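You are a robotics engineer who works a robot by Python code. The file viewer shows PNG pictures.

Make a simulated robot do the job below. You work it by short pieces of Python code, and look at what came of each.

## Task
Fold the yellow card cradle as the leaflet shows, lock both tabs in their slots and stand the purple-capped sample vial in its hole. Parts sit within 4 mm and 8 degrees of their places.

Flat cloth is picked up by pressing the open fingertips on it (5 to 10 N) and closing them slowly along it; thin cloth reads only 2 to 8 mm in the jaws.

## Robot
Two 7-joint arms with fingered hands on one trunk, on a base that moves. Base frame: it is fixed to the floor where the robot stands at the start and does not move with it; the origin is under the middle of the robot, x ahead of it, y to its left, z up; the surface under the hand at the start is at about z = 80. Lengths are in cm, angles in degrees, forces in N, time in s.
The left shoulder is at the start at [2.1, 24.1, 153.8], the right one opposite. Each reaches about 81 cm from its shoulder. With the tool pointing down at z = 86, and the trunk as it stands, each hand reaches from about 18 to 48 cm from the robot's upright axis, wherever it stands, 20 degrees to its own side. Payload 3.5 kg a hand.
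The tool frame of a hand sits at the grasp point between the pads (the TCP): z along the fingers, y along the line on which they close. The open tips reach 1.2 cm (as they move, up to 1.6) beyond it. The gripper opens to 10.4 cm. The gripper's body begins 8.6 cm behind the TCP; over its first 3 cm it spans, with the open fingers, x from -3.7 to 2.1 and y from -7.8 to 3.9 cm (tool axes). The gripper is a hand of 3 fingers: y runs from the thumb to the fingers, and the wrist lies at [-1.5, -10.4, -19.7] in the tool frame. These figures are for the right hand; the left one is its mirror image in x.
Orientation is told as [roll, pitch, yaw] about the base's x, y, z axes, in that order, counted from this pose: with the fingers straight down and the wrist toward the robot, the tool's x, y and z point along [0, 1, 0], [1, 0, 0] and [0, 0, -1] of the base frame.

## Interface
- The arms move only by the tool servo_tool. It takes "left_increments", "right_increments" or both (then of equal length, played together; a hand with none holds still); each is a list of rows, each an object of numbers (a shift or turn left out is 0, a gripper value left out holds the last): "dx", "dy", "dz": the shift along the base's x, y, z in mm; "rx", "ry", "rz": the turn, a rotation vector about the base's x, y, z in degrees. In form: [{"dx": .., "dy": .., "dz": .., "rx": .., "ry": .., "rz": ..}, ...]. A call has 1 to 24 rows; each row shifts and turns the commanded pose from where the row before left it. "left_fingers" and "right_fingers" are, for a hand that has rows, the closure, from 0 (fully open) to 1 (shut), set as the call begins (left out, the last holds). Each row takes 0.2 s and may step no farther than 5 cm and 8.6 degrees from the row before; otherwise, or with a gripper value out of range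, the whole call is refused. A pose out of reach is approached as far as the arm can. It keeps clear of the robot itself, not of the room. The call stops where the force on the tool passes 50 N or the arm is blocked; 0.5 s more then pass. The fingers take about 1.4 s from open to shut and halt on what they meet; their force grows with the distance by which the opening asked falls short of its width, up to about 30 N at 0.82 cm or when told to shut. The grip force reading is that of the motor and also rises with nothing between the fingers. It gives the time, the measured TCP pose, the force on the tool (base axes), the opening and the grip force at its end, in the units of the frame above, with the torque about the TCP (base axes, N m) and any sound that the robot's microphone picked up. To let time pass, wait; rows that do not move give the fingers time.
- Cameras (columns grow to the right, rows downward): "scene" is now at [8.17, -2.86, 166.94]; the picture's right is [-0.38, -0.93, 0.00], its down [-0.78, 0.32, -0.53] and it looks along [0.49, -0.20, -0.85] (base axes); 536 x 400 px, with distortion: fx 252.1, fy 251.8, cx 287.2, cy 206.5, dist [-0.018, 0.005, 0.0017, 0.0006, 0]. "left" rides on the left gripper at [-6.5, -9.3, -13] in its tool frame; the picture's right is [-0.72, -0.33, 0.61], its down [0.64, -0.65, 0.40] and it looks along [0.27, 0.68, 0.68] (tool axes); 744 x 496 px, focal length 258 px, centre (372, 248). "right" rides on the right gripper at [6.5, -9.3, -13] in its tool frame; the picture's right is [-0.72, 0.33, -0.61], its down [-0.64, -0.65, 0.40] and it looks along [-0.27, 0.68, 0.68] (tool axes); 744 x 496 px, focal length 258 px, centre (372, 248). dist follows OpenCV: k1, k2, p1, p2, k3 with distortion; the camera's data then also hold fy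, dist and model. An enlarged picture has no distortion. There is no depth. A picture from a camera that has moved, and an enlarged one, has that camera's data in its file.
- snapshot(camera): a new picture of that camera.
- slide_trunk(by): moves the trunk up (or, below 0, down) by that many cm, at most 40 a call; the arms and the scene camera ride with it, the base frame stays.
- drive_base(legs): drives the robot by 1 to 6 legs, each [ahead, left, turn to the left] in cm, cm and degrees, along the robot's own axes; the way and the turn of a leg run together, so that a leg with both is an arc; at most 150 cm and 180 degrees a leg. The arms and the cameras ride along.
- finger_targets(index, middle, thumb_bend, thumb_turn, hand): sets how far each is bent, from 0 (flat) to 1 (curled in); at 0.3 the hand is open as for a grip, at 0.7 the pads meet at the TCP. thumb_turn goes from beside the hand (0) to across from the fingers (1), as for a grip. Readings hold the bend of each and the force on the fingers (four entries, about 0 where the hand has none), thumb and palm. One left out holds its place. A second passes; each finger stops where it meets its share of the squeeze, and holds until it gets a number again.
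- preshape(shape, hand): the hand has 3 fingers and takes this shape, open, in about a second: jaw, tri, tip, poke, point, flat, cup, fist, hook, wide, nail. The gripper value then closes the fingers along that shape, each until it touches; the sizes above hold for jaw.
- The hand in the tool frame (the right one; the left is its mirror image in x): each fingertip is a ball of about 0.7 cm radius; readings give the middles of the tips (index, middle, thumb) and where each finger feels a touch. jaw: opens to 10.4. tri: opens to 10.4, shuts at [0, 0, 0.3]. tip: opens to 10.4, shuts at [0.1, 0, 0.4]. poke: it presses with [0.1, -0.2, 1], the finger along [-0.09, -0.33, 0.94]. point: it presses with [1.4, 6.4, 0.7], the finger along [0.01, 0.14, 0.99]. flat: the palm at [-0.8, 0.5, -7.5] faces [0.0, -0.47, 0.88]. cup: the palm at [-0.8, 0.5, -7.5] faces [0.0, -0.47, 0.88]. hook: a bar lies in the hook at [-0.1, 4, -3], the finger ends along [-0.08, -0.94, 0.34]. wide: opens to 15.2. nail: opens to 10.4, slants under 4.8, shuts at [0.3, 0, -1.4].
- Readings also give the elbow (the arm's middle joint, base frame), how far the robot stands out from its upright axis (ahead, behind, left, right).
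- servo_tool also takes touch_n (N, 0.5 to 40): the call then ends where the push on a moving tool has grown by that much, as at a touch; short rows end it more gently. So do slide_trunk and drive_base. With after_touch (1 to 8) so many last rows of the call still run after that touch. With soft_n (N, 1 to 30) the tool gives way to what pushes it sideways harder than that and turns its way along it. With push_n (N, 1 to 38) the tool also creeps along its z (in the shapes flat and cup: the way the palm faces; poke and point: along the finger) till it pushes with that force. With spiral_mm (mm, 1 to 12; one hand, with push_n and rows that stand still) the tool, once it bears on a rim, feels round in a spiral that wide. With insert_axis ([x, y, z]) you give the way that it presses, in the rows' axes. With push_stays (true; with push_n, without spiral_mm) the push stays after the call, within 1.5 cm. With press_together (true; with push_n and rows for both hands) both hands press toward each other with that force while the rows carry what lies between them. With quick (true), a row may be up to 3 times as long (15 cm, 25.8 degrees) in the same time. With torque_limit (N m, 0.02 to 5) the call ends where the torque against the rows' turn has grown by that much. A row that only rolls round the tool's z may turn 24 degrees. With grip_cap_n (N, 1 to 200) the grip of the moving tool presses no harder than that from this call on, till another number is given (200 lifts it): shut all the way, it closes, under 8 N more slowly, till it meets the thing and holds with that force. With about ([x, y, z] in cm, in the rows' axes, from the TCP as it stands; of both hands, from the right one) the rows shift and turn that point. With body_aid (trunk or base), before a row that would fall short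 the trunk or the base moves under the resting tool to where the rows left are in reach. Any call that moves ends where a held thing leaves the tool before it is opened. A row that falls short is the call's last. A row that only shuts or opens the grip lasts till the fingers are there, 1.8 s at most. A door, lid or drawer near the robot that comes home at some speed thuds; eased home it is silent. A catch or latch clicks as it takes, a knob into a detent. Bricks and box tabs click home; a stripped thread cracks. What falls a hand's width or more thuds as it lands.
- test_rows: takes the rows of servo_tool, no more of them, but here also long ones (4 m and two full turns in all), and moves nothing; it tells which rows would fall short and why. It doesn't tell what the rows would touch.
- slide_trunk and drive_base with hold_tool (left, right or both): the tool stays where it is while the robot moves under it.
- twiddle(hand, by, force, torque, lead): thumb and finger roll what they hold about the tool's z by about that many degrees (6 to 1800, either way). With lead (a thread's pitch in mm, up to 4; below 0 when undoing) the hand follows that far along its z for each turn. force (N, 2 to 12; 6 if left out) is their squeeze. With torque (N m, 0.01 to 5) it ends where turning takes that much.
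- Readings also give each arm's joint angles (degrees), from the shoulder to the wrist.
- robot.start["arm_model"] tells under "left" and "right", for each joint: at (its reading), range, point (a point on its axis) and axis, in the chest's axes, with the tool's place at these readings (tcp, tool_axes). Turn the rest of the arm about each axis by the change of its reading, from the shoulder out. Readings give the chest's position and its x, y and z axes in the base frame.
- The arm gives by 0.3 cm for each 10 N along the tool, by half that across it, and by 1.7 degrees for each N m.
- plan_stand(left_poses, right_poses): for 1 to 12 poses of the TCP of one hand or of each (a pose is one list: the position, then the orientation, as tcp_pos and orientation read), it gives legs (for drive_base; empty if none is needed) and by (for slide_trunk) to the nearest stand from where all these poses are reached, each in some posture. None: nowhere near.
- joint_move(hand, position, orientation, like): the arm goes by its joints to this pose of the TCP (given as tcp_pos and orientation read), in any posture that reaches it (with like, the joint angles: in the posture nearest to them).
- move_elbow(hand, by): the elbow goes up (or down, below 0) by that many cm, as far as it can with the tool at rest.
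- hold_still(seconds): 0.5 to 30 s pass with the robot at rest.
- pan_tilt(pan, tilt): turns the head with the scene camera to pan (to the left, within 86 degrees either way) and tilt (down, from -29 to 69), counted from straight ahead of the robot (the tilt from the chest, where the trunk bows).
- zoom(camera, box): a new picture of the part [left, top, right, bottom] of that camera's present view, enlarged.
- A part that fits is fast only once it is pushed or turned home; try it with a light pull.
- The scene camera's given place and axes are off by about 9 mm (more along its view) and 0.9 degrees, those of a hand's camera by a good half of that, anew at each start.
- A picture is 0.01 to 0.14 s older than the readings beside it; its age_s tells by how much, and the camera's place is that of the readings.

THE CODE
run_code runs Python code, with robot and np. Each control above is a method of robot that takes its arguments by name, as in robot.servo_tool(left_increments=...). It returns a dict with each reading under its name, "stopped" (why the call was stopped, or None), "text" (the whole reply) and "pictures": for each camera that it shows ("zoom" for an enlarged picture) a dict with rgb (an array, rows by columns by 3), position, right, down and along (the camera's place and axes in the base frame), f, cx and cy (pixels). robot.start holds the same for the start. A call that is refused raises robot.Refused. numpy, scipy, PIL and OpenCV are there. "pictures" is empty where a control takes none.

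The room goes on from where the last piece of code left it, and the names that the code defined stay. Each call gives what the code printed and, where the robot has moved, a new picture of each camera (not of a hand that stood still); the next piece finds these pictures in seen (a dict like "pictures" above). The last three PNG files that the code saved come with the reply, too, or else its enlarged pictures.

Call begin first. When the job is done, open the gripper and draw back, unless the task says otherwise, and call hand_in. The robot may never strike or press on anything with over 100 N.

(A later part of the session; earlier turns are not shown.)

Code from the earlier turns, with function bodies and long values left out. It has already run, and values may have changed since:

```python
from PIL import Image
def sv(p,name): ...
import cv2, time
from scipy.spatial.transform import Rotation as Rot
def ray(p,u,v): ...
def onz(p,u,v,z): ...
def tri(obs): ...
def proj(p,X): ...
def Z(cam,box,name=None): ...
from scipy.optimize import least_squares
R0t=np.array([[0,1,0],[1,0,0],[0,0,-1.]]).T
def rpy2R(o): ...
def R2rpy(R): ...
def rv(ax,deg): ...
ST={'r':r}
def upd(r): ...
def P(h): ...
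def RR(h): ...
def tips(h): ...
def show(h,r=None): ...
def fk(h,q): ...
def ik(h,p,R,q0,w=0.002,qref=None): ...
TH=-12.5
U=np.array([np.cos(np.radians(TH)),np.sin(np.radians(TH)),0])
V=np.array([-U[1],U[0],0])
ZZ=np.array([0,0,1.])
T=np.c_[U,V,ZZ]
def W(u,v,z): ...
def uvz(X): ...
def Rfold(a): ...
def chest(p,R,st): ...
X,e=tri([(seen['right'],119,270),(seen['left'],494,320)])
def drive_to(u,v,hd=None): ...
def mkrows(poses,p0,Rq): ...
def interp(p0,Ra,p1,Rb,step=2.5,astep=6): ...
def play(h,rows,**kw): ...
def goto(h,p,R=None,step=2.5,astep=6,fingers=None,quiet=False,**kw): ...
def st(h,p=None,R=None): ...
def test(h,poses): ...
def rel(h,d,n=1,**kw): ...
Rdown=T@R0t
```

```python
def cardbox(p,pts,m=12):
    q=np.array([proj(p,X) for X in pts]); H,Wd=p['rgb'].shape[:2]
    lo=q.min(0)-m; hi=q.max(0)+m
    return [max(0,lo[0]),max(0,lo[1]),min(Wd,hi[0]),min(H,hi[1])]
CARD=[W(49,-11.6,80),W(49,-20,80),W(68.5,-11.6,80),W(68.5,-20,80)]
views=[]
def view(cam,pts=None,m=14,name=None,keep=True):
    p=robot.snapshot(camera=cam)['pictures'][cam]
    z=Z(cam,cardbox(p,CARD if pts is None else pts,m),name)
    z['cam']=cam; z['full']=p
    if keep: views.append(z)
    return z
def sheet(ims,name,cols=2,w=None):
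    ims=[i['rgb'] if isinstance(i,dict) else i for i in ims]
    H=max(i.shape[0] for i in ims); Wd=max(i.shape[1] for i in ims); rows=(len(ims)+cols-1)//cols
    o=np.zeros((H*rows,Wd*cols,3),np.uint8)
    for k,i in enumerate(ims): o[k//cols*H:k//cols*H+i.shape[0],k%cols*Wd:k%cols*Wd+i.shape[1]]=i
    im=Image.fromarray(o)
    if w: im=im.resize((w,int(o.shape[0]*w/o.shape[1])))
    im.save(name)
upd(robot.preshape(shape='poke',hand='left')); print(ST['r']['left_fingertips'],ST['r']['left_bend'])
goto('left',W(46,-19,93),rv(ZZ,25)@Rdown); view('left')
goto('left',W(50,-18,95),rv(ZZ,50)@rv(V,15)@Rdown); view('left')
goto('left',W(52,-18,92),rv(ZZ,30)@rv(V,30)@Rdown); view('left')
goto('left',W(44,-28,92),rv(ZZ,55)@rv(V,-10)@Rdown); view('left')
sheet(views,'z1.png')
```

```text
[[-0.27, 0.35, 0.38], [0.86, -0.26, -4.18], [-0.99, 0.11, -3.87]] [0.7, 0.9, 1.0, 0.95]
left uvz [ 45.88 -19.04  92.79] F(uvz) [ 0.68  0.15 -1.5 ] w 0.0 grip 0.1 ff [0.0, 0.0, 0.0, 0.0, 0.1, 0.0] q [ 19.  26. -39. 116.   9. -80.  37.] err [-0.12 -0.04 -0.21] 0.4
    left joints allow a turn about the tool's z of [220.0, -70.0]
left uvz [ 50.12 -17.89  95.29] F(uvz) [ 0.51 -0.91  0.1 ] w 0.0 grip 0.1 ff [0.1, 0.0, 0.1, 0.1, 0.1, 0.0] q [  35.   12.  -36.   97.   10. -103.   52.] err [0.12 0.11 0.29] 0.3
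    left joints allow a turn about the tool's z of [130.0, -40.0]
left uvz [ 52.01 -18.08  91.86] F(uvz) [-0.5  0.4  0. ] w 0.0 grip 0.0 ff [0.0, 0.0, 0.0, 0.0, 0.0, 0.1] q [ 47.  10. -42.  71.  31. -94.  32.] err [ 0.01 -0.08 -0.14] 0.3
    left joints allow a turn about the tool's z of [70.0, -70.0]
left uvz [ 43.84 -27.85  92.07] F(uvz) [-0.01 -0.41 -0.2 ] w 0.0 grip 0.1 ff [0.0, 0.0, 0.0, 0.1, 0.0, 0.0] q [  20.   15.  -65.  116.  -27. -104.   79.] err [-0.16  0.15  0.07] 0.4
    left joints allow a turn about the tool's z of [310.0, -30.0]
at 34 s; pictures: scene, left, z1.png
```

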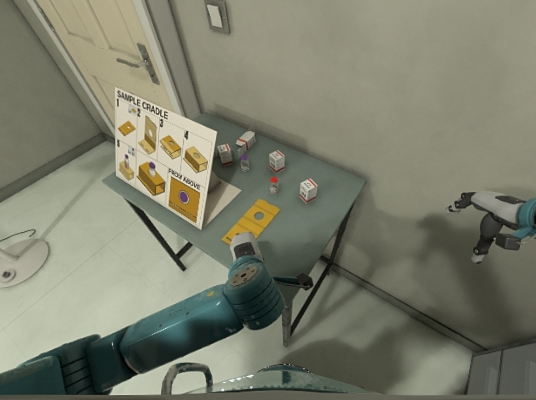

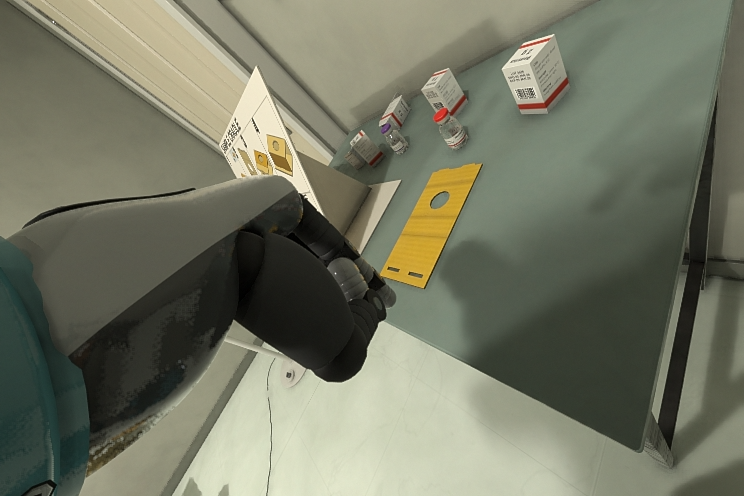

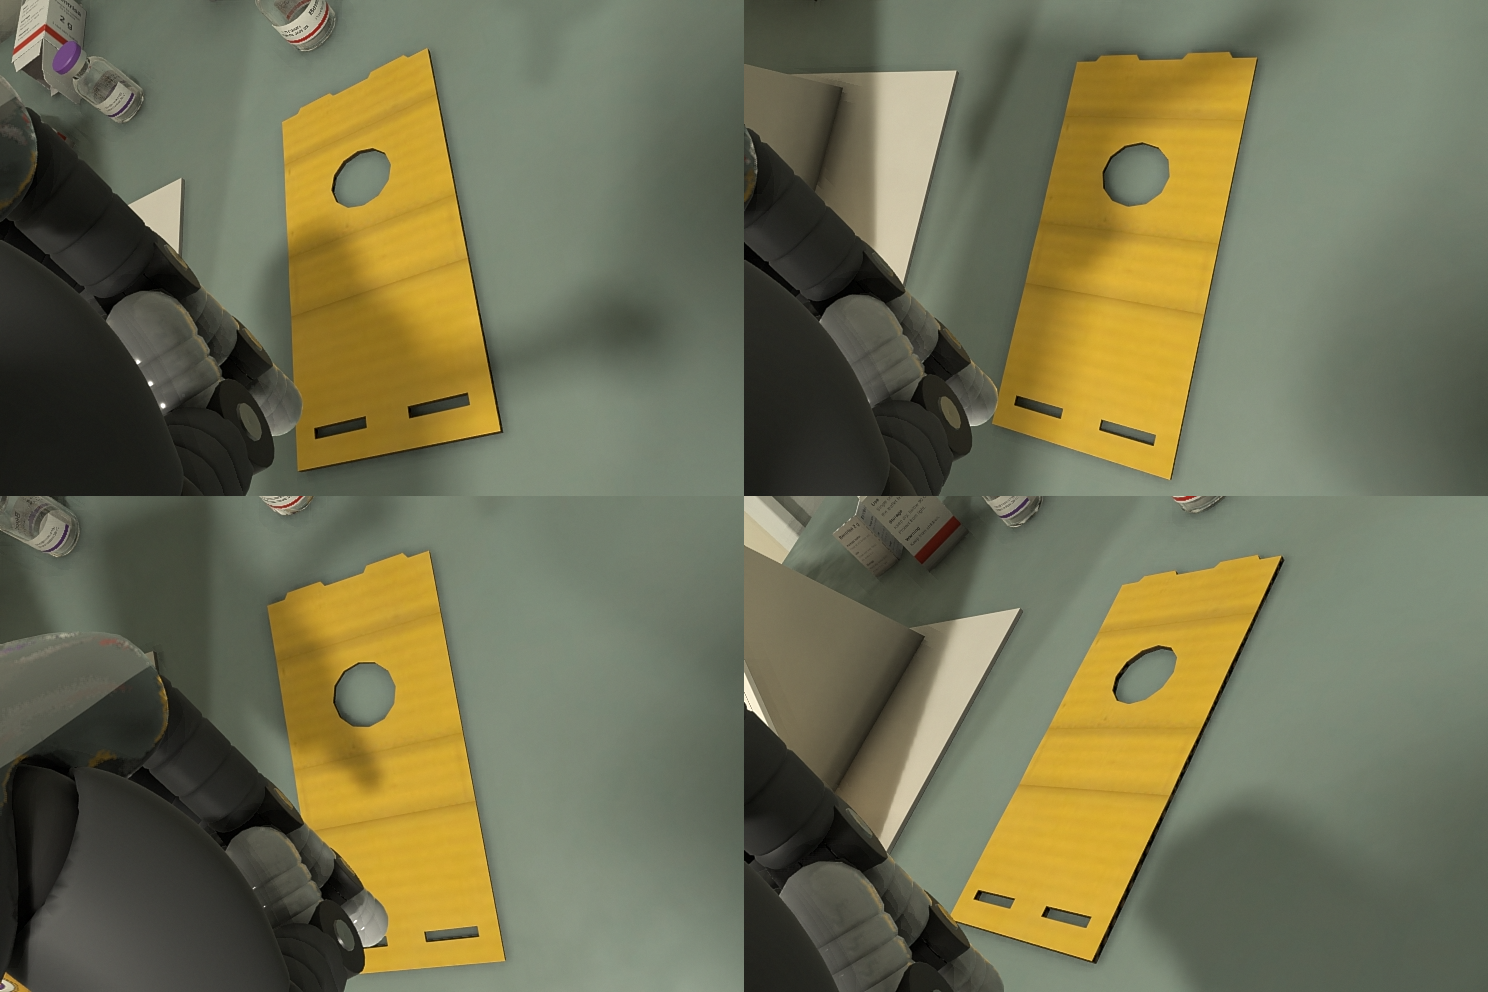

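```python
goto('left',W(38,-24,94),rv(ZZ,30)@Rdown,quiet=True); view('left')
upd(robot.preshape(shape='poke',hand='right'))
view('scene',m=8)
goto('right',W(64,-42,95),rv(ZZ,30)@rv(U,20)@Rdown); view('right')
goto('right',W(64,-32,93),rv(ZZ,55)@rv(V,10)@Rdown); view('right')
goto('right',W(60,-32,90),rv(ZZ,10)@rv(U,30)@Rdown); view('right')
goto('right',W(63,-33,89),rv(ZZ,0)@rv(U,65)@Rdown); view('right')
sheet(views[4:],'z1.png')
```

```text
right uvz [ 63.97 -41.91  95.02] F(uvz) [-0.21 -0.46  0.4 ] w 0.0 grip 0.0 ff [0.1, 0.0, 0.0, 0.1, 0.1, 0.0] q [ 13.  25. -22. 114.  22. -72.  41.] err [-0.03  0.09  0.02] 0.2
    right joints allow a turn about the tool's z of [70.0, -210.0]
right uvz [ 63.85 -32.21  92.98] F(uvz) [-0.1  0.9 -0.6] w 0.0 grip 0.0 ff [0.0, 0.0, 0.0, 0.1, 0.0, 0.0] q [ 40.  11. -42.  85.  23. -80.  19.] err [-0.15 -0.21 -0.02] 0.4
    right joints allow a turn about the tool's z of [100.0, -80.0]
right uvz [ 60.08 -31.91  89.94] F(uvz) [0.3  0.48 0.7 ] w 0.0 grip 0.0 ff [0.1, 0.1, 0.0, 0.1, 0.0, 0.1] q [ 15.  12. -38. 101.  -7. -62.  78.] err [ 0.08  0.09 -0.06] 0.4
    right joints allow a turn about the tool's z of [40.0, -350.0]
right uvz [ 63.16 -33.1   88.87] F(uvz) [-0.29 -0.06  0.1 ] w 0.0 grip 0.1 ff [0.1, 0.1, 0.0, 0.0, 0.1, 0.0] q [  1.   8. -22.  89. -13. -15.  95.] err [ 0.16 -0.1  -0.13] 0.3
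    right joints allow a turn about the tool's z of [70.0, -300.0]
at 45 s; pictures: scene, right, left, z1.png
```

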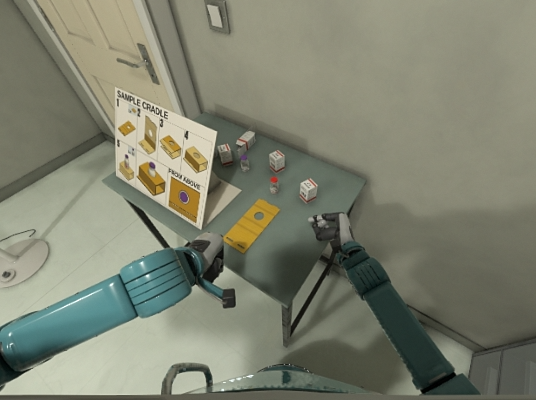

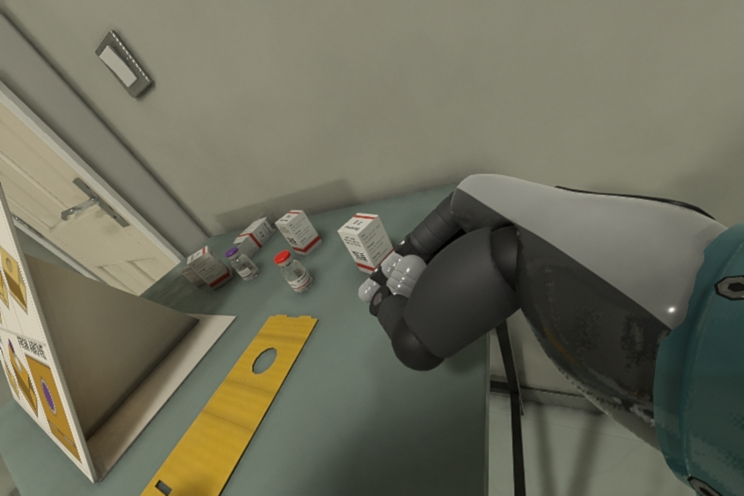

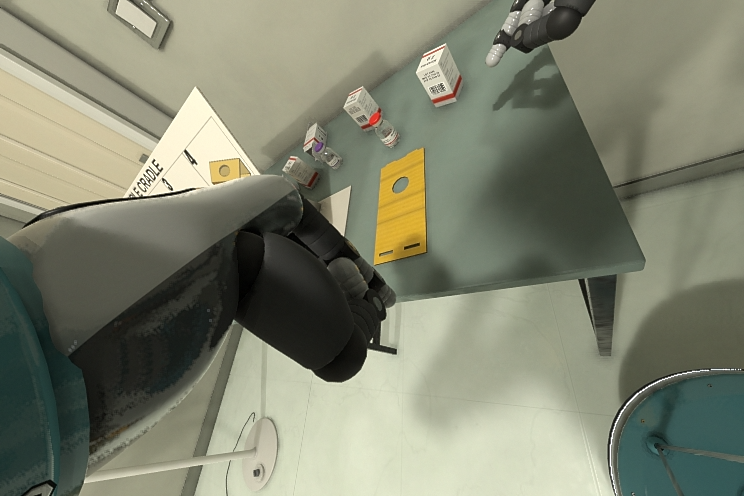

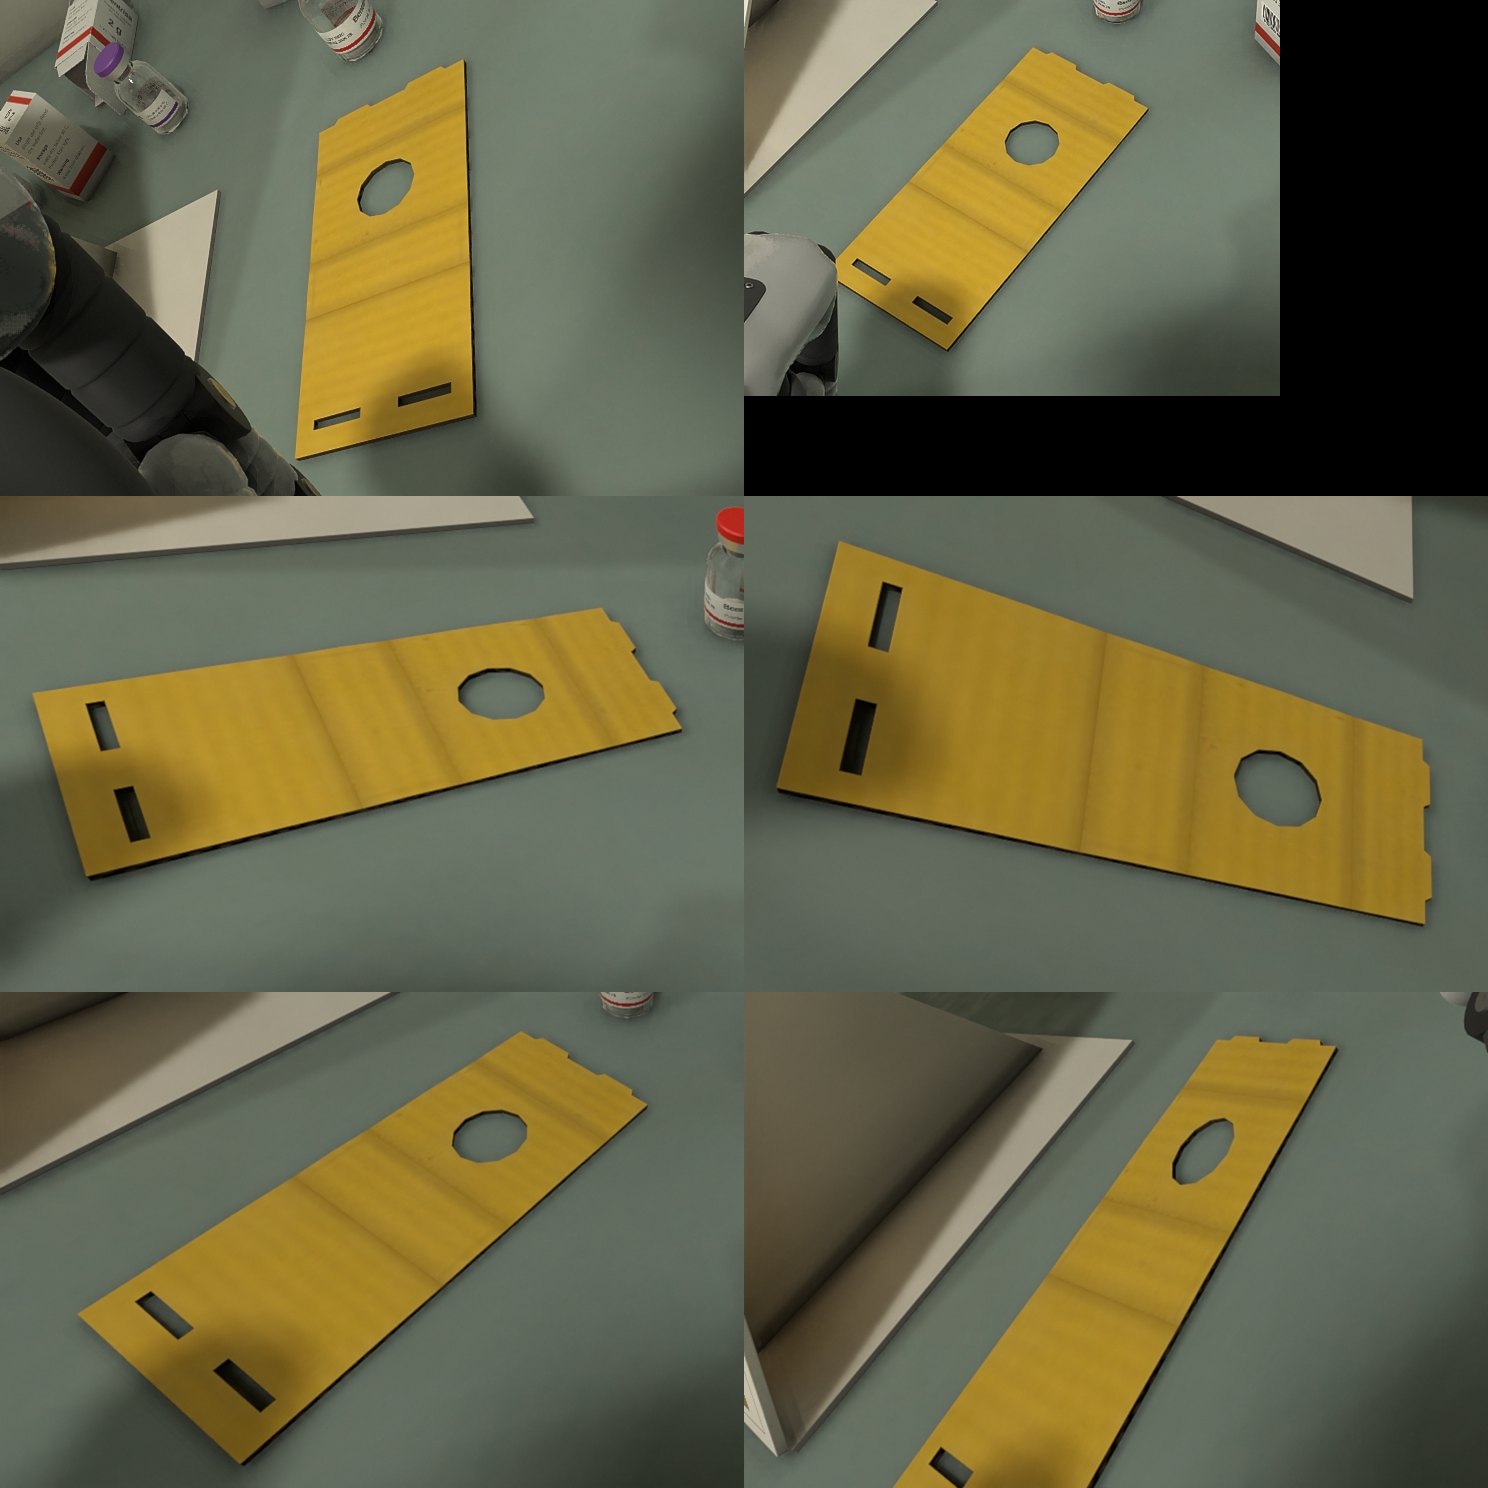

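```python
obs={0:dict(NL=(299,470),NR=(501,431),FL=(282,123),FR=(428,48)),
1:dict(NL=(248,423),NR=(427,479),FL=(332,62),FR=(512,58)),
2:dict(NR=(505,464),FL=(267,109),FR=(429,55)),
3:dict(NL=(207,425),NR=(349,465),FL=(378,89),FR=(536,60)),
4:dict(NL=(296,458),NR=(473,413),FL=(320,132),FR=(464,60)),
5:dict(NR=(203,348),FL=(289,48),FR=(404,108)),
6:dict(NL=(33,197),NR=(88,380),FL=(602,112),FR=(682,233)),
7:dict(NL=(95,45),NR=(33,292),FL=(678,243),FR=(680,427)),
8:dict(NL=(78,322),NR=(241,472),FL=(521,39),FR=(647,113)),
9:dict(FL=(471,48),FR=(591,54))}
CAL={'left':np.zeros(6),'right':np.zeros(6),'scene':np.zeros(6)}
def cal(p,cam=None,c=None):
    cam=cam or p['cam']; c=CAL[cam] if c is None else c
    M=np.c_[p['right'],p['down'],p['along']]; M2=M@Rot.from_rotvec(np.radians(c[3:])).as_matrix()
    q=dict(p); q['position']=np.array(p['position'])+M@c[:3]; q['right'],q['down'],q['along']=M2.T; return q
cams=['left','right','scene']
def cardpt(cp,s,t,h=0):
    return W(cp[0],cp[1],cp[2])+rv(ZZ,cp[3])@W(s,t,h)
def res(x,pr=True):
    cp=x[:4]; L,Wd=x[4:6]; out=[]
    cs={'NL':(0,Wd/2),'NR':(0,-Wd/2),'FL':(L,Wd/2),'FR':(L,-Wd/2)}
    for k,o in obs.items():
        p=cal(views[k],c=x[6+6*cams.index(views[k]['cam']):][:6])
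        for n,uv in o.items(): out+=list((proj(p,cardpt(cp,*cs[n]))-uv)/1.5)
    if pr: out+=list(x[6:]/np.array([.35]*3+[.35]*3+[.35]*6+[.6]*6))
    return np.array(out)
s=least_squares(res,np.r_[49,-16,80.2,0,18.7,8.4,np.zeros(18)])
print(s.x[:6]); print(s.x[6:].reshape(3,6)); print(res(s.x,False)*1.5)
print(np.sqrt(np.diag(np.linalg.inv(s.jac.T@s.jac))))
for i,c in enumerate(cams): CAL[c]=s.x[6+6*i:12+6*i].copy()
cp=s.x[:4].copy()
def rect(p,cp,s0=-1,s1=21,t0=-5.5,t1=5.5,k=60):
    q=np.float32([proj(p,cardpt(cp,a,b)) for a,b in [(s0,t1),(s1,t1),(s1,t0),(s0,t0)]])
    w,h=int((s1-s0)*k),int((t1-t0)*k)
    return cv2.warpPerspective(p['rgb'],cv2.getPerspectiveTransform(q,np.float32([[0,0],[w,0],[w,h],[0,h]])),(w,h),flags=cv2.INTER_CUBIC)
sheet([rect(cal(views[1]),cp),rect(cal(views[7]),cp)],'z1.png',cols=1)
```

```text
[ 48.19 -16.1   80.35   0.22  18.78   8.47]
[[-0.34  0.19  0.2   0.04 -0.09  0.32]
 [-0.4   0.41 -0.38  0.31  0.05 -0.33]
 [ 0.43  0.48 -0.41 -0.3   0.48 -0.25]]
[-2.9   1.68 -3.5   0.04 -2.57  0.74 -4.27  1.9   1.08  0.06 -0.27 -0.56  1.09  0.5   0.11 -0.13  2.57 -1.06  1.84  1.02  0.96 -0.37 -0.53 -1.77
  1.23  0.07  1.65 -0.14  3.03 -1.01  0.28  0.21  1.61 -0.21 -0.71  0.88 -0.92 -1.14  0.12  0.72  0.05 -0.73 -0.02  0.07  0.75 -0.03  0.56 -0.24
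  0.06  0.52  0.49 -0.18 -0.82 -0.73 -1.45 -1.75 -0.89  0.45  0.17  0.19  0.93  0.7   1.01  0.56  0.97  1.51  1.11  0.74 -0.66 -0.11 -2.32  0.2 ]
[0.06 0.06 0.06 0.13 0.05 0.03 0.12 0.11 0.09 0.17 0.17 0.14 0.06 0.11 0.1  0.15 0.1  0.13 0.47 0.47 0.38 0.32 0.33 0.34]
at 45 s; pictures: z1.png
```

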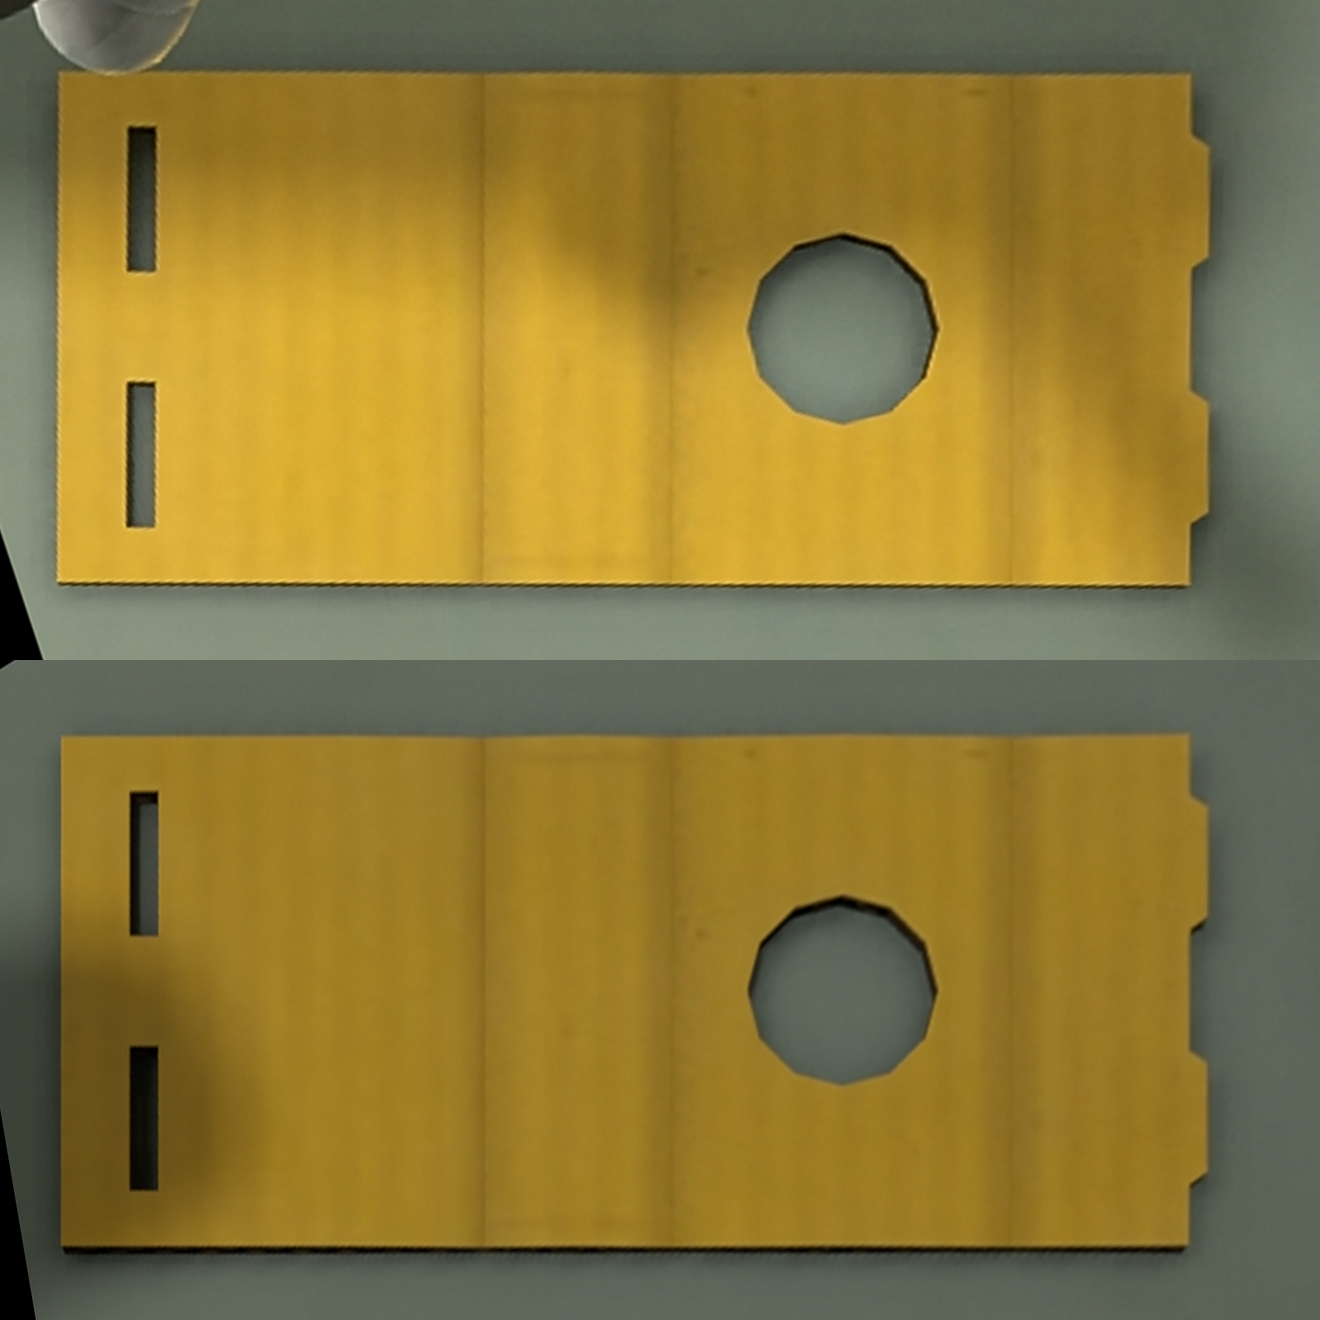

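```python
S1,S2,S3,S4,S5,SS,WD,TK=7.07,10.22,15.87,18.83,19.15,1.38,8.48,0.25
def topview(p,z,u0=40,u1=100,v0=-44,v1=10,k=14):
    q=np.float32([proj(p,W(a,b,z)) for a,b in [(u0,v1),(u1,v1),(u1,v0),(u0,v0)]])
    w,h=int((u1-u0)*k),int((v1-v0)*k)
    im=cv2.warpPerspective(p['rgb'],cv2.getPerspectiveTransform(q,np.float32([[0,0],[w,0],[w,h],[0,h]])),(w,h),flags=cv2.INTER_CUBIC)
    return im
pl=cal(views[4]['full'],'left'); pr=cal(views[9]['full'],'right'); pl3=cal(views[3]['full'],'left')
for p,pts in [(pl,[(644,259),(590,140),(556,62),(520,279),(420,294)]),(pl3,[(643,447),(680,270),(716,100),(480,374)]),(pr,[(487,480),(487,340)])]:
    print([uvz(onz(p,*q,80.1)) for q in pts])
print('red',[uvz(x) if i==0 else x for i,x in enumerate(tri([(pl,375,118),(pr,282,257),(pl3,441,116)]))])
print('purple',[uvz(x) if i==0 else x for i,x in enumerate(tri([(pl,318,148),(pr,232,252),(pl3,385,129)]))])
print('box',uvz(onz(pl,438,108,80.1)),uvz(onz(pl,456,100,80.1)),uvz(onz(pl3,521,114,80.1)),uvz(onz(pl3,547,114,80.1)))
zz=Z('right',[440,300,560,496],'z1.png'); zz['cam']='right'
z2=Z('left',[540,150,680,310],'z2.png'); z2['cam']='left'
```

```text
[array([ 42.99, -38.72,  80.1 ]), array([ 56.27, -38.73,  80.1 ]), array([ 70.32, -38.87,  80.1 ]), array([ 42.86, -30.06,  80.1 ]), array([ 42.85, -19.22,  80.1 ])]
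[array([ 43.25, -38.84,  80.1 ]), array([ 54.25, -38.83,  80.1 ]), array([ 69.48, -38.84,  80.1 ]), array([ 42.62, -29.47,  80.1 ])]
[array([ 57.16, -39.12,  80.1 ]), array([ 66.08, -38.95,  80.1 ])]
red [array([ 72.35, -14.39,  85.95]), [0.11, 0.08, 0.18]]
purple [array([75.87,  1.43, 85.62]), [0.08, 0.1, 0.18]]
box [ 74.73 -23.15  80.1 ] [ 74.11 -26.22  80.1 ] [ 75.26 -22.48  80.1 ] [ 73.69 -26.    80.1 ]
at 45 s; pictures: z1.png, z2.png
```

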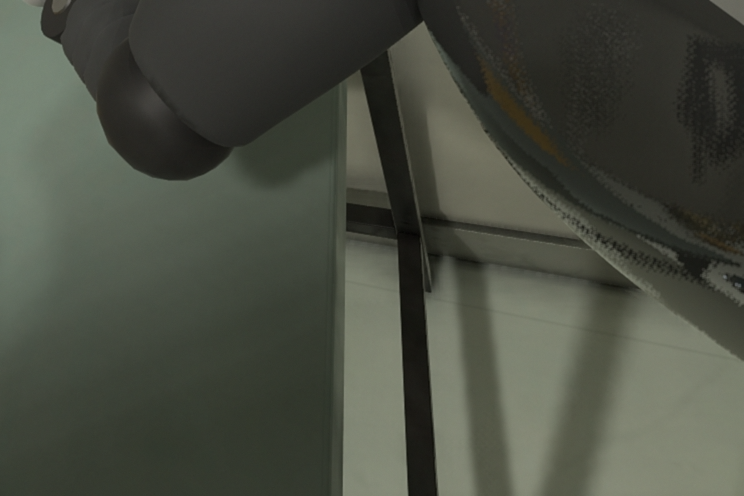

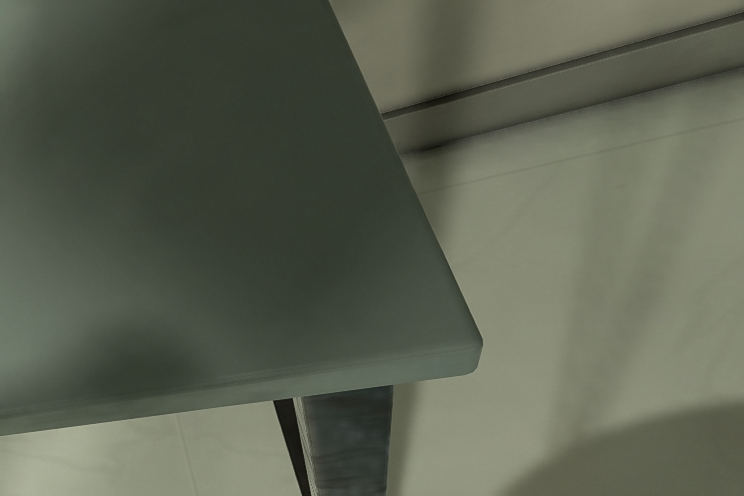

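```python
VE=-38.85; ZT=80.1
goto('right',W(60,-50,90),rv(ZZ,10)@rv(U,70)@Rdown)
goto('left',W(50,-22,93),Rdown)
upd(robot.preshape(shape='jaw',hand='left'))
goto('left',cardpt(cp,10.85,0.7,8),Rdown)
goto('left',cardpt(cp,10.85,0.7,2.2),rv(V,-0.8)@Rdown)
print(uvz(tips('left')))
```

```text
right uvz [ 60.03 -49.89  90.3 ] F(uvz) [-0.47 -0.21 -0.1 ] w 0.0 grip 0.0 ff [0.0, 0.0, 0.0, 0.1, 0.0, 0.0] q [-18.  39. -20. 102.   3.   7. 102.] err [0.03 0.11 0.3 ] 0.2
    right joints allow a turn about the tool's z of [200.0, -360.0]
left uvz [ 50.1  -22.11  92.93] F(uvz) [0.35 0.28 1.1 ] w 0.0 grip 0.1 ff [0.0, 0.0, 0.1, 0.1, 0.0, 0.0] q [ 40.  33. -59. 107.  31. -63.  28.] err [ 0.1  -0.11 -0.07] 0.4
    left joints allow a turn about the tool's z of [180.0, -90.0]
left uvz [ 58.92 -15.33  88.67] F(uvz) [ 0.82 -0.02 -0.1 ] w 9.8 grip 0.0 ff [0.1, 0.0, 0.1, 0.0, 0.0, 0.0] q [ 49.  21. -60.  70.  43. -49.   9.] err [-0.11  0.03  0.32] 0.2
    left joints allow a turn about the tool's z of [50.0, -100.0]
left uvz [ 59.13 -15.43  82.51] F(uvz) [0.  0.  0.5] w 9.8 grip 0.1 ff [0.1, 0.1, 0.0, 0.1, 0.1, 0.1] q [ 46.  16. -60.  56.  45. -38.   2.] err [ 0.09 -0.07 -0.04] 0.2
    left joints allow a turn about the tool's z of [30.0, -80.0]
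[[ 64.6  -16.08  82.22]
 [ 65.02 -14.37  82.12]
 [ 53.16 -15.36  82.25]]
at 53 s; pictures: scene, right, left
```

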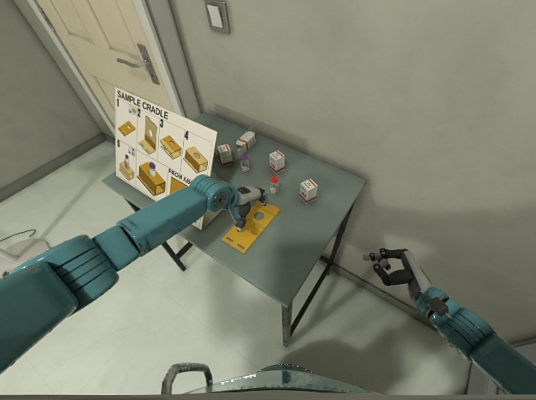

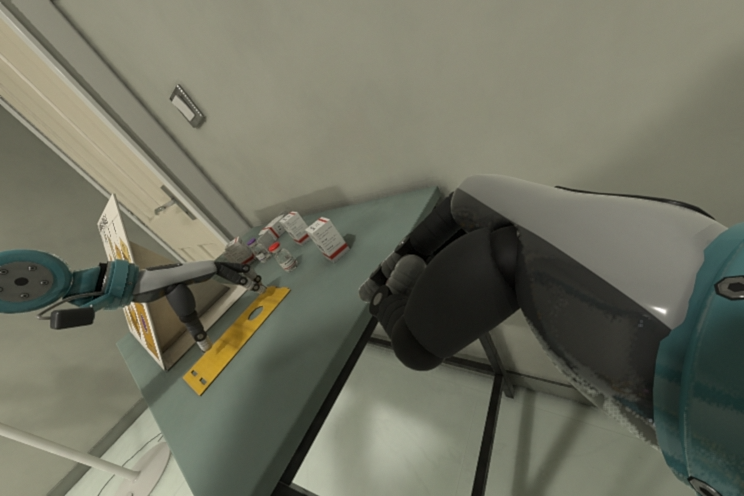

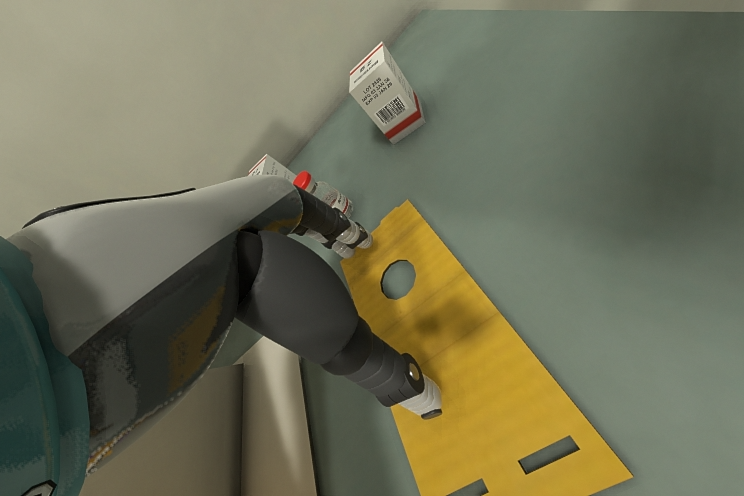

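```python
rel('left',(0,0,-1.8),n=12,touch_n=2.5); st('left'); print(uvz(tips('left')))
rel('left',(-0.3,-3,0),n=6,push_n=4); st('left'); print(uvz(tips('left')))
```

```text
STOP stopped in row 9 (left hand): the force on the tool changed by as much as was asked; the commanded pose now lies on the row's line, as far along as the tool got
left uvz [ 59.26 -15.19  81.22] F(uvz) [-0.42  1.44  0.5 ] w 9.79 grip 0.0 ff [0.0, 1.0, 0.1, 0.0, 0.1, 0.0] q [ 46.  14. -61.  53.  46. -36.  -0.]
    left_touch [None, [0.8, 6.21, 1.14], None]
    left joints allow a turn about the tool's z of [10.0, -80.0]
    stopped in row 9 (left hand) the force on the tool changed by as much as was asked; the commanded pose now lies on the row's line, as far along as the tool got
[[ 64.74 -15.83  80.94]
 [ 65.15 -14.12  80.84]
 [ 53.3  -15.13  80.95]]
left uvz [ 58.94 -18.29  81.38] F(uvz) [-0.83  1.45  2.4 ] w 10.24 grip 0.1 ff [0.0, 2.9, 0.1, 0.0, 0.4, 0.1] q [ 43.  14. -60.  59.  38. -38.   8.]
    left_touch [None, [0.89, 6.21, 1.04], [-0.08, -5.97, 0.91]]
    left joints allow a turn about the tool's z of [30.0, -80.0]
[[ 64.41 -18.92  81.11]
 [ 64.85 -17.23  81.17]
 [ 52.91 -18.32  81.13]]
at 57 s; pictures: scene, left
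```

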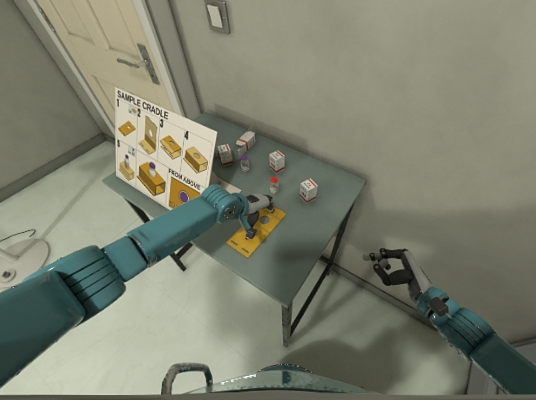

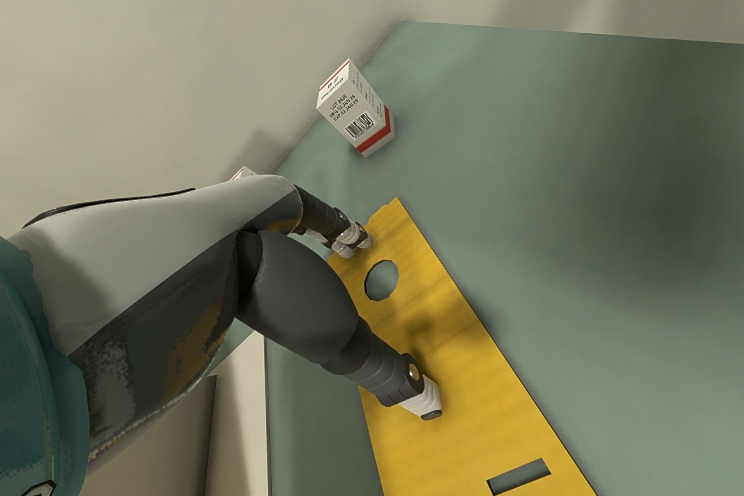

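```python
from scipy.spatial import cKDTree
SB_=[0,S1,S2,S3]
def CP(c,s,t,h=0,panel=None):
    # c: u,v,yaw,a1,a2,a3 ; h from the mid plane, toward the inner face
    if panel is None: panel=int(np.searchsorted([S1,S2,S3],s-1e-9))
    x,z,a=0.,0.,0.
    for i in range(panel):
        L=SB_[i+1]-SB_[i]; x+=L*np.cos(a); z+=L*np.sin(a); a+=np.radians(c[3+i])
    d=s-SB_[panel]; x+=d*np.cos(a)-h*np.sin(a); z+=d*np.sin(a)+h*np.cos(a)
    return W(c[0],c[1],ZT+TK/2)+rv(ZZ,c[2])@W(x,t,z)
hw=WD/2
OUT=[(0,-hw),(0,hw),(S1,hw),(S2,hw),(S3,hw),(S4,hw),(S4,3.23),(S5,3.03),(S5,1.21),(S4,1.01),(S4,-1.01),(S5,-1.21),(S5,-3.03),(S4,-3.23),(S4,-hw),(S3,-hw),(S2,-hw),(S1,-hw)]
LOOPS=[OUT,[(1.14,.92),(1.14,3.32),(1.62,3.32),(1.62,.92)],[(1.14,-.92),(1.14,-3.32),(1.62,-3.32),(1.62,-.92)],[(13.05+1.58*np.cos(a),1.58*np.sin(a)) for a in np.radians(np.arange(0,360,30))]]
pts=[]
for lp in LOOPS:
    for a,b in zip(lp,lp[1:]+lp[:1]):
        n=int(np.linalg.norm(np.subtract(a,b))/0.01)+1; pts+=list(np.linspace(a,b,n))
TREE=cKDTree(np.array(pts))
def ymask(rgb):
    hsv=cv2.cvtColor(rgb,cv2.COLOR_RGB2HSV); return ((hsv[...,0]>14)&(hsv[...,0]<30)&(hsv[...,1]>140)&(hsv[...,2]>60)).astype(np.uint8)
def fitflat(ps,c0,smax=20):
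    XX=[]
    for p in ps:
        m=ymask(p['rgb']); cs,_=cv2.findContours(m,cv2.RETR_LIST,cv2.CHAIN_APPROX_NONE)
        q=np.vstack([k[:,0] for k in cs if len(k)>40])[::3]; H,Wd=m.shape
        q=q[(q[:,0]>1)&(q[:,1]>1)&(q[:,0]<Wd-2)&(q[:,1]<H-2)]
        XX+=[uvz(onz(p,a,b,ZT+TK))[:2] for a,b in q]
    XX=np.array(XX)
    def f(x):
        a=np.radians(x[2]); d=XX-x[:2]; q=np.c_[d@[np.cos(a),np.sin(a)],d@[-np.sin(a),np.cos(a)]]
        return TREE.query(q)[0]
    x=np.array(c0[:3],float)
    for fs in [0.5,0.15,0.05]: x=least_squares(f,x,loss='cauchy',f_scale=fs,diff_step=None,x_scale=[1,1,5]).x
    print('fit',x,'inl',np.mean(f(x)<0.08).round(2)); return np.r_[x,0,0,0]
def overlay(p,c,h=TK/2,col=(255,0,0)):
    im=p['rgb'].copy()
    for hh in np.atleast_1d(h):
        for lp in LOOPS:
            q=np.array([proj(p,CP(c,s,t,hh)) for s,t in lp])
            cv2.polylines(im,[np.int32(q*16)],True,col,1,cv2.LINE_AA,4)
        for s in (S1,S2,S3):
            q=np.array([proj(p,CP(c,s,t,hh)) for t in (-hw,hw)]); cv2.polylines(im,[np.int32(q*16)],False,col,1,cv2.LINE_AA,4)
    return im
def snap(cam):
    p=robot.snapshot(camera=cam)['pictures'][cam]; p['cam']=cam; return cal(p)
def cv(cam,c,m=10,pts=None):
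    if pts is None: pts=[CP(c,s,t) for s in (0,S1,S2,S3,S5) for t in (-hw,hw)]
    p=snap(cam); z=Z(cam,cardbox(p,pts,m)); z['cam']=cam; return cal(z)
c=np.array([47.9,-19,0,0,0,0])
p=snap('left'); c=fitflat([p],c)
ps=cv('scene',c); fitflat([ps],c)
sheet([overlay(p,c),overlay(ps,c)],'z1.png')
```

```text
fit [ 47.75 -17.8   -2.1 ] inl 0.48
fit [ 47.91 -17.94  -1.88] inl 0.66
at 57 s; pictures: z1.png
```

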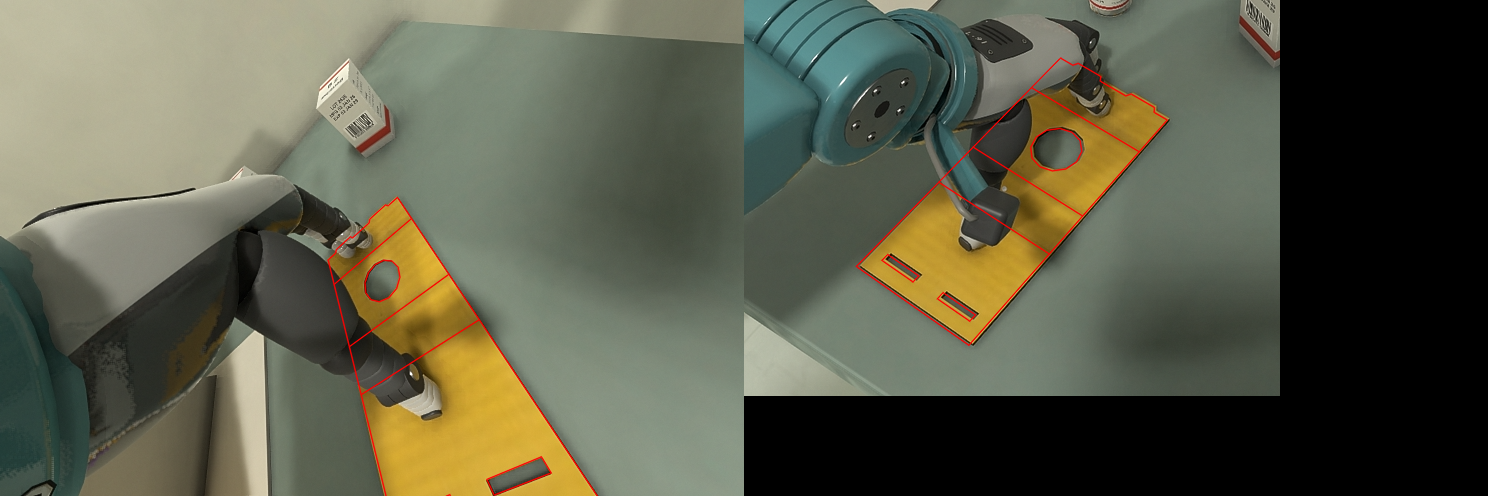

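```python
def turn(h,ax,deg,n=1,**kw):
    w=np.array(ax,float)*deg/n
    return play(h,[dict(rx=float(w[0]),ry=float(w[1]),rz=float(w[2]))]*n,**kw)
turn('left',V,-1.0,n=3,push_n=5); st('left')
rel('left',(-0.7,-8,0),n=16,push_n=5); st('left')
p=snap('left'); c=fitflat([p],c+[-0.7,-8,0,0,0,0]); ps=cv('scene',c); fitflat([ps],c)
```

```text
left uvz [ 58.93 -18.33  81.35] F(uvz) [-0.56  1.62  6.8 ] w 9.68 grip 0.2 ff [0.0, 3.2, 0.0, 0.0, 2.8, 0.1] q [ 43.  14. -60.  59.  37. -37.   8.]
    left_touch [None, [0.95, 6.17, 1.19], [-0.03, -5.98, 0.86]]
    left joints allow a turn about the tool's z of [10.0, -80.0]
left uvz [ 58.28 -26.25  81.26] F(uvz) [-0.06  1.21  3.7 ] w 9.3 grip 0.1 ff [0.0, 0.7, 0.0, 0.0, 2.9, 0.0] q [ 37.  10. -60.  69.  22. -44.  20.]
    left_touch [None, [0.84, 6.28, 1.18], [-0.33, -6.28, 0.75]]
    left joints allow a turn about the tool's z of [60.0, -50.0]
fit [ 47.21 -26.31   4.48] inl 0.55
fit [ 47.49 -26.45   4.72] inl 0.64
at 65 s; pictures: scene, left, 086_zoom.png
```

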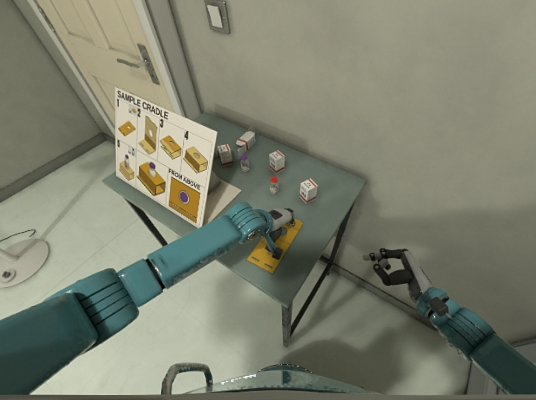

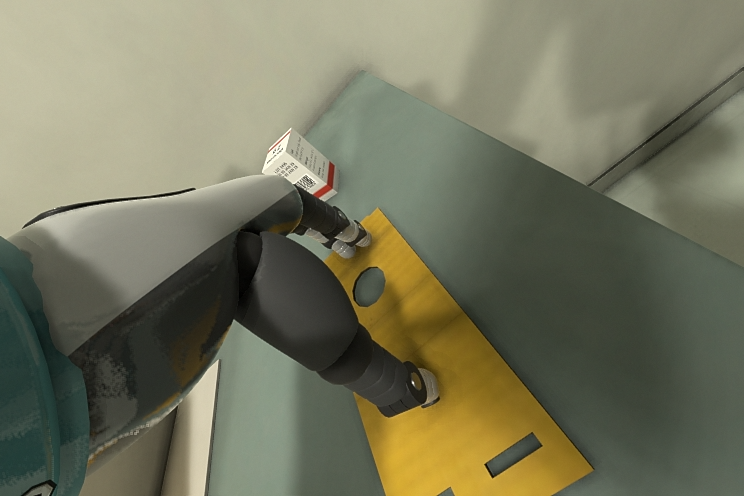

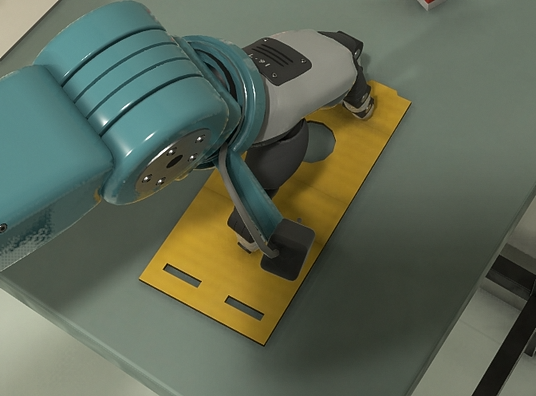

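```python
rel('left',(0,0,1.2),n=2,left_fingers=0.0)
goto('left',CP(c,10.85,0.7,1.9,panel=0),rv(ZZ,c[2])@rv(V,-1.3)@Rdown,fingers=0.0)
print(uvz(tips('left')))
rel('left',(0,0,-1.4),n=10,touch_n=3); st('left')
p0,Ra=P('left'),RR('left')
p1=p0+W(-0.7,-6.5,0); Rb=rv(ZZ,-c[2])@Ra
play('left',mkrows(interp(p0,Ra,p1,Rb,0.4),p0,Ra),push_n=4); st('left')
p=snap('left'); c=fitflat([p],[46.5,-32,0]); ps=cv('scene',c); fitflat([ps],c)
```

```text
left uvz [ 58.02 -24.82  81.99] F(uvz) [ 0.92 -0.    0.5 ] w 9.62 grip 0.2 ff [0.0, 0.1, 0.1, 0.0, 0.0, 0.1] q [ 36.  11. -57.  71.  18. -47.  25.] err [ 0.05 -0.06 -0.14] 0.3
    left joints allow a turn about the tool's z of [60.0, -60.0]
[[ 63.83 -24.94  81.77]
 [ 63.83 -23.19  81.91]
 [ 52.14 -25.26  81.78]]
STOP stopped in row 9 (left hand): the force on the tool changed by as much as was asked; the commanded pose now lies on the row's line, as far along as the tool got
left uvz [ 57.85 -24.93  81.23] F(uvz) [0.1  0.94 1.1 ] w 9.67 grip 0.1 ff [0.0, 1.3, 0.0, 0.0, 0.3, 0.1] q [ 35.  11. -58.  70.  17. -46.  25.]
    left_touch [None, [0.84, 6.18, 1.25], [0.01, -6.02, 0.91]]
    left joints allow a turn about the tool's z of [60.0, -50.0]
    stopped in row 9 (left hand) the force on the tool changed by as much as was asked; the commanded pose now lies on the row's line, as far along as the tool got
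left uvz [ 57.41 -31.36  81.34] F(uvz) [0.65 1.68 4.  ] w 9.18 grip 0.0 ff [0.0, 0.8, 0.0, 0.0, 3.3, 0.0] q [ 32.   7. -60.  73.  12. -49.  26.]
    left_touch [None, [0.7, 6.15, 1.15], [-0.37, -6.1, 0.93]]
    left joints allow a turn about the tool's z of [70.0, -40.0]
fit [ 48.03 -31.68  -2.27] inl 0.1
fit [ 47.55 -32.49  12.16] inl 0.57
at 79 s; pictures: scene, left, 094_zoom.png
```

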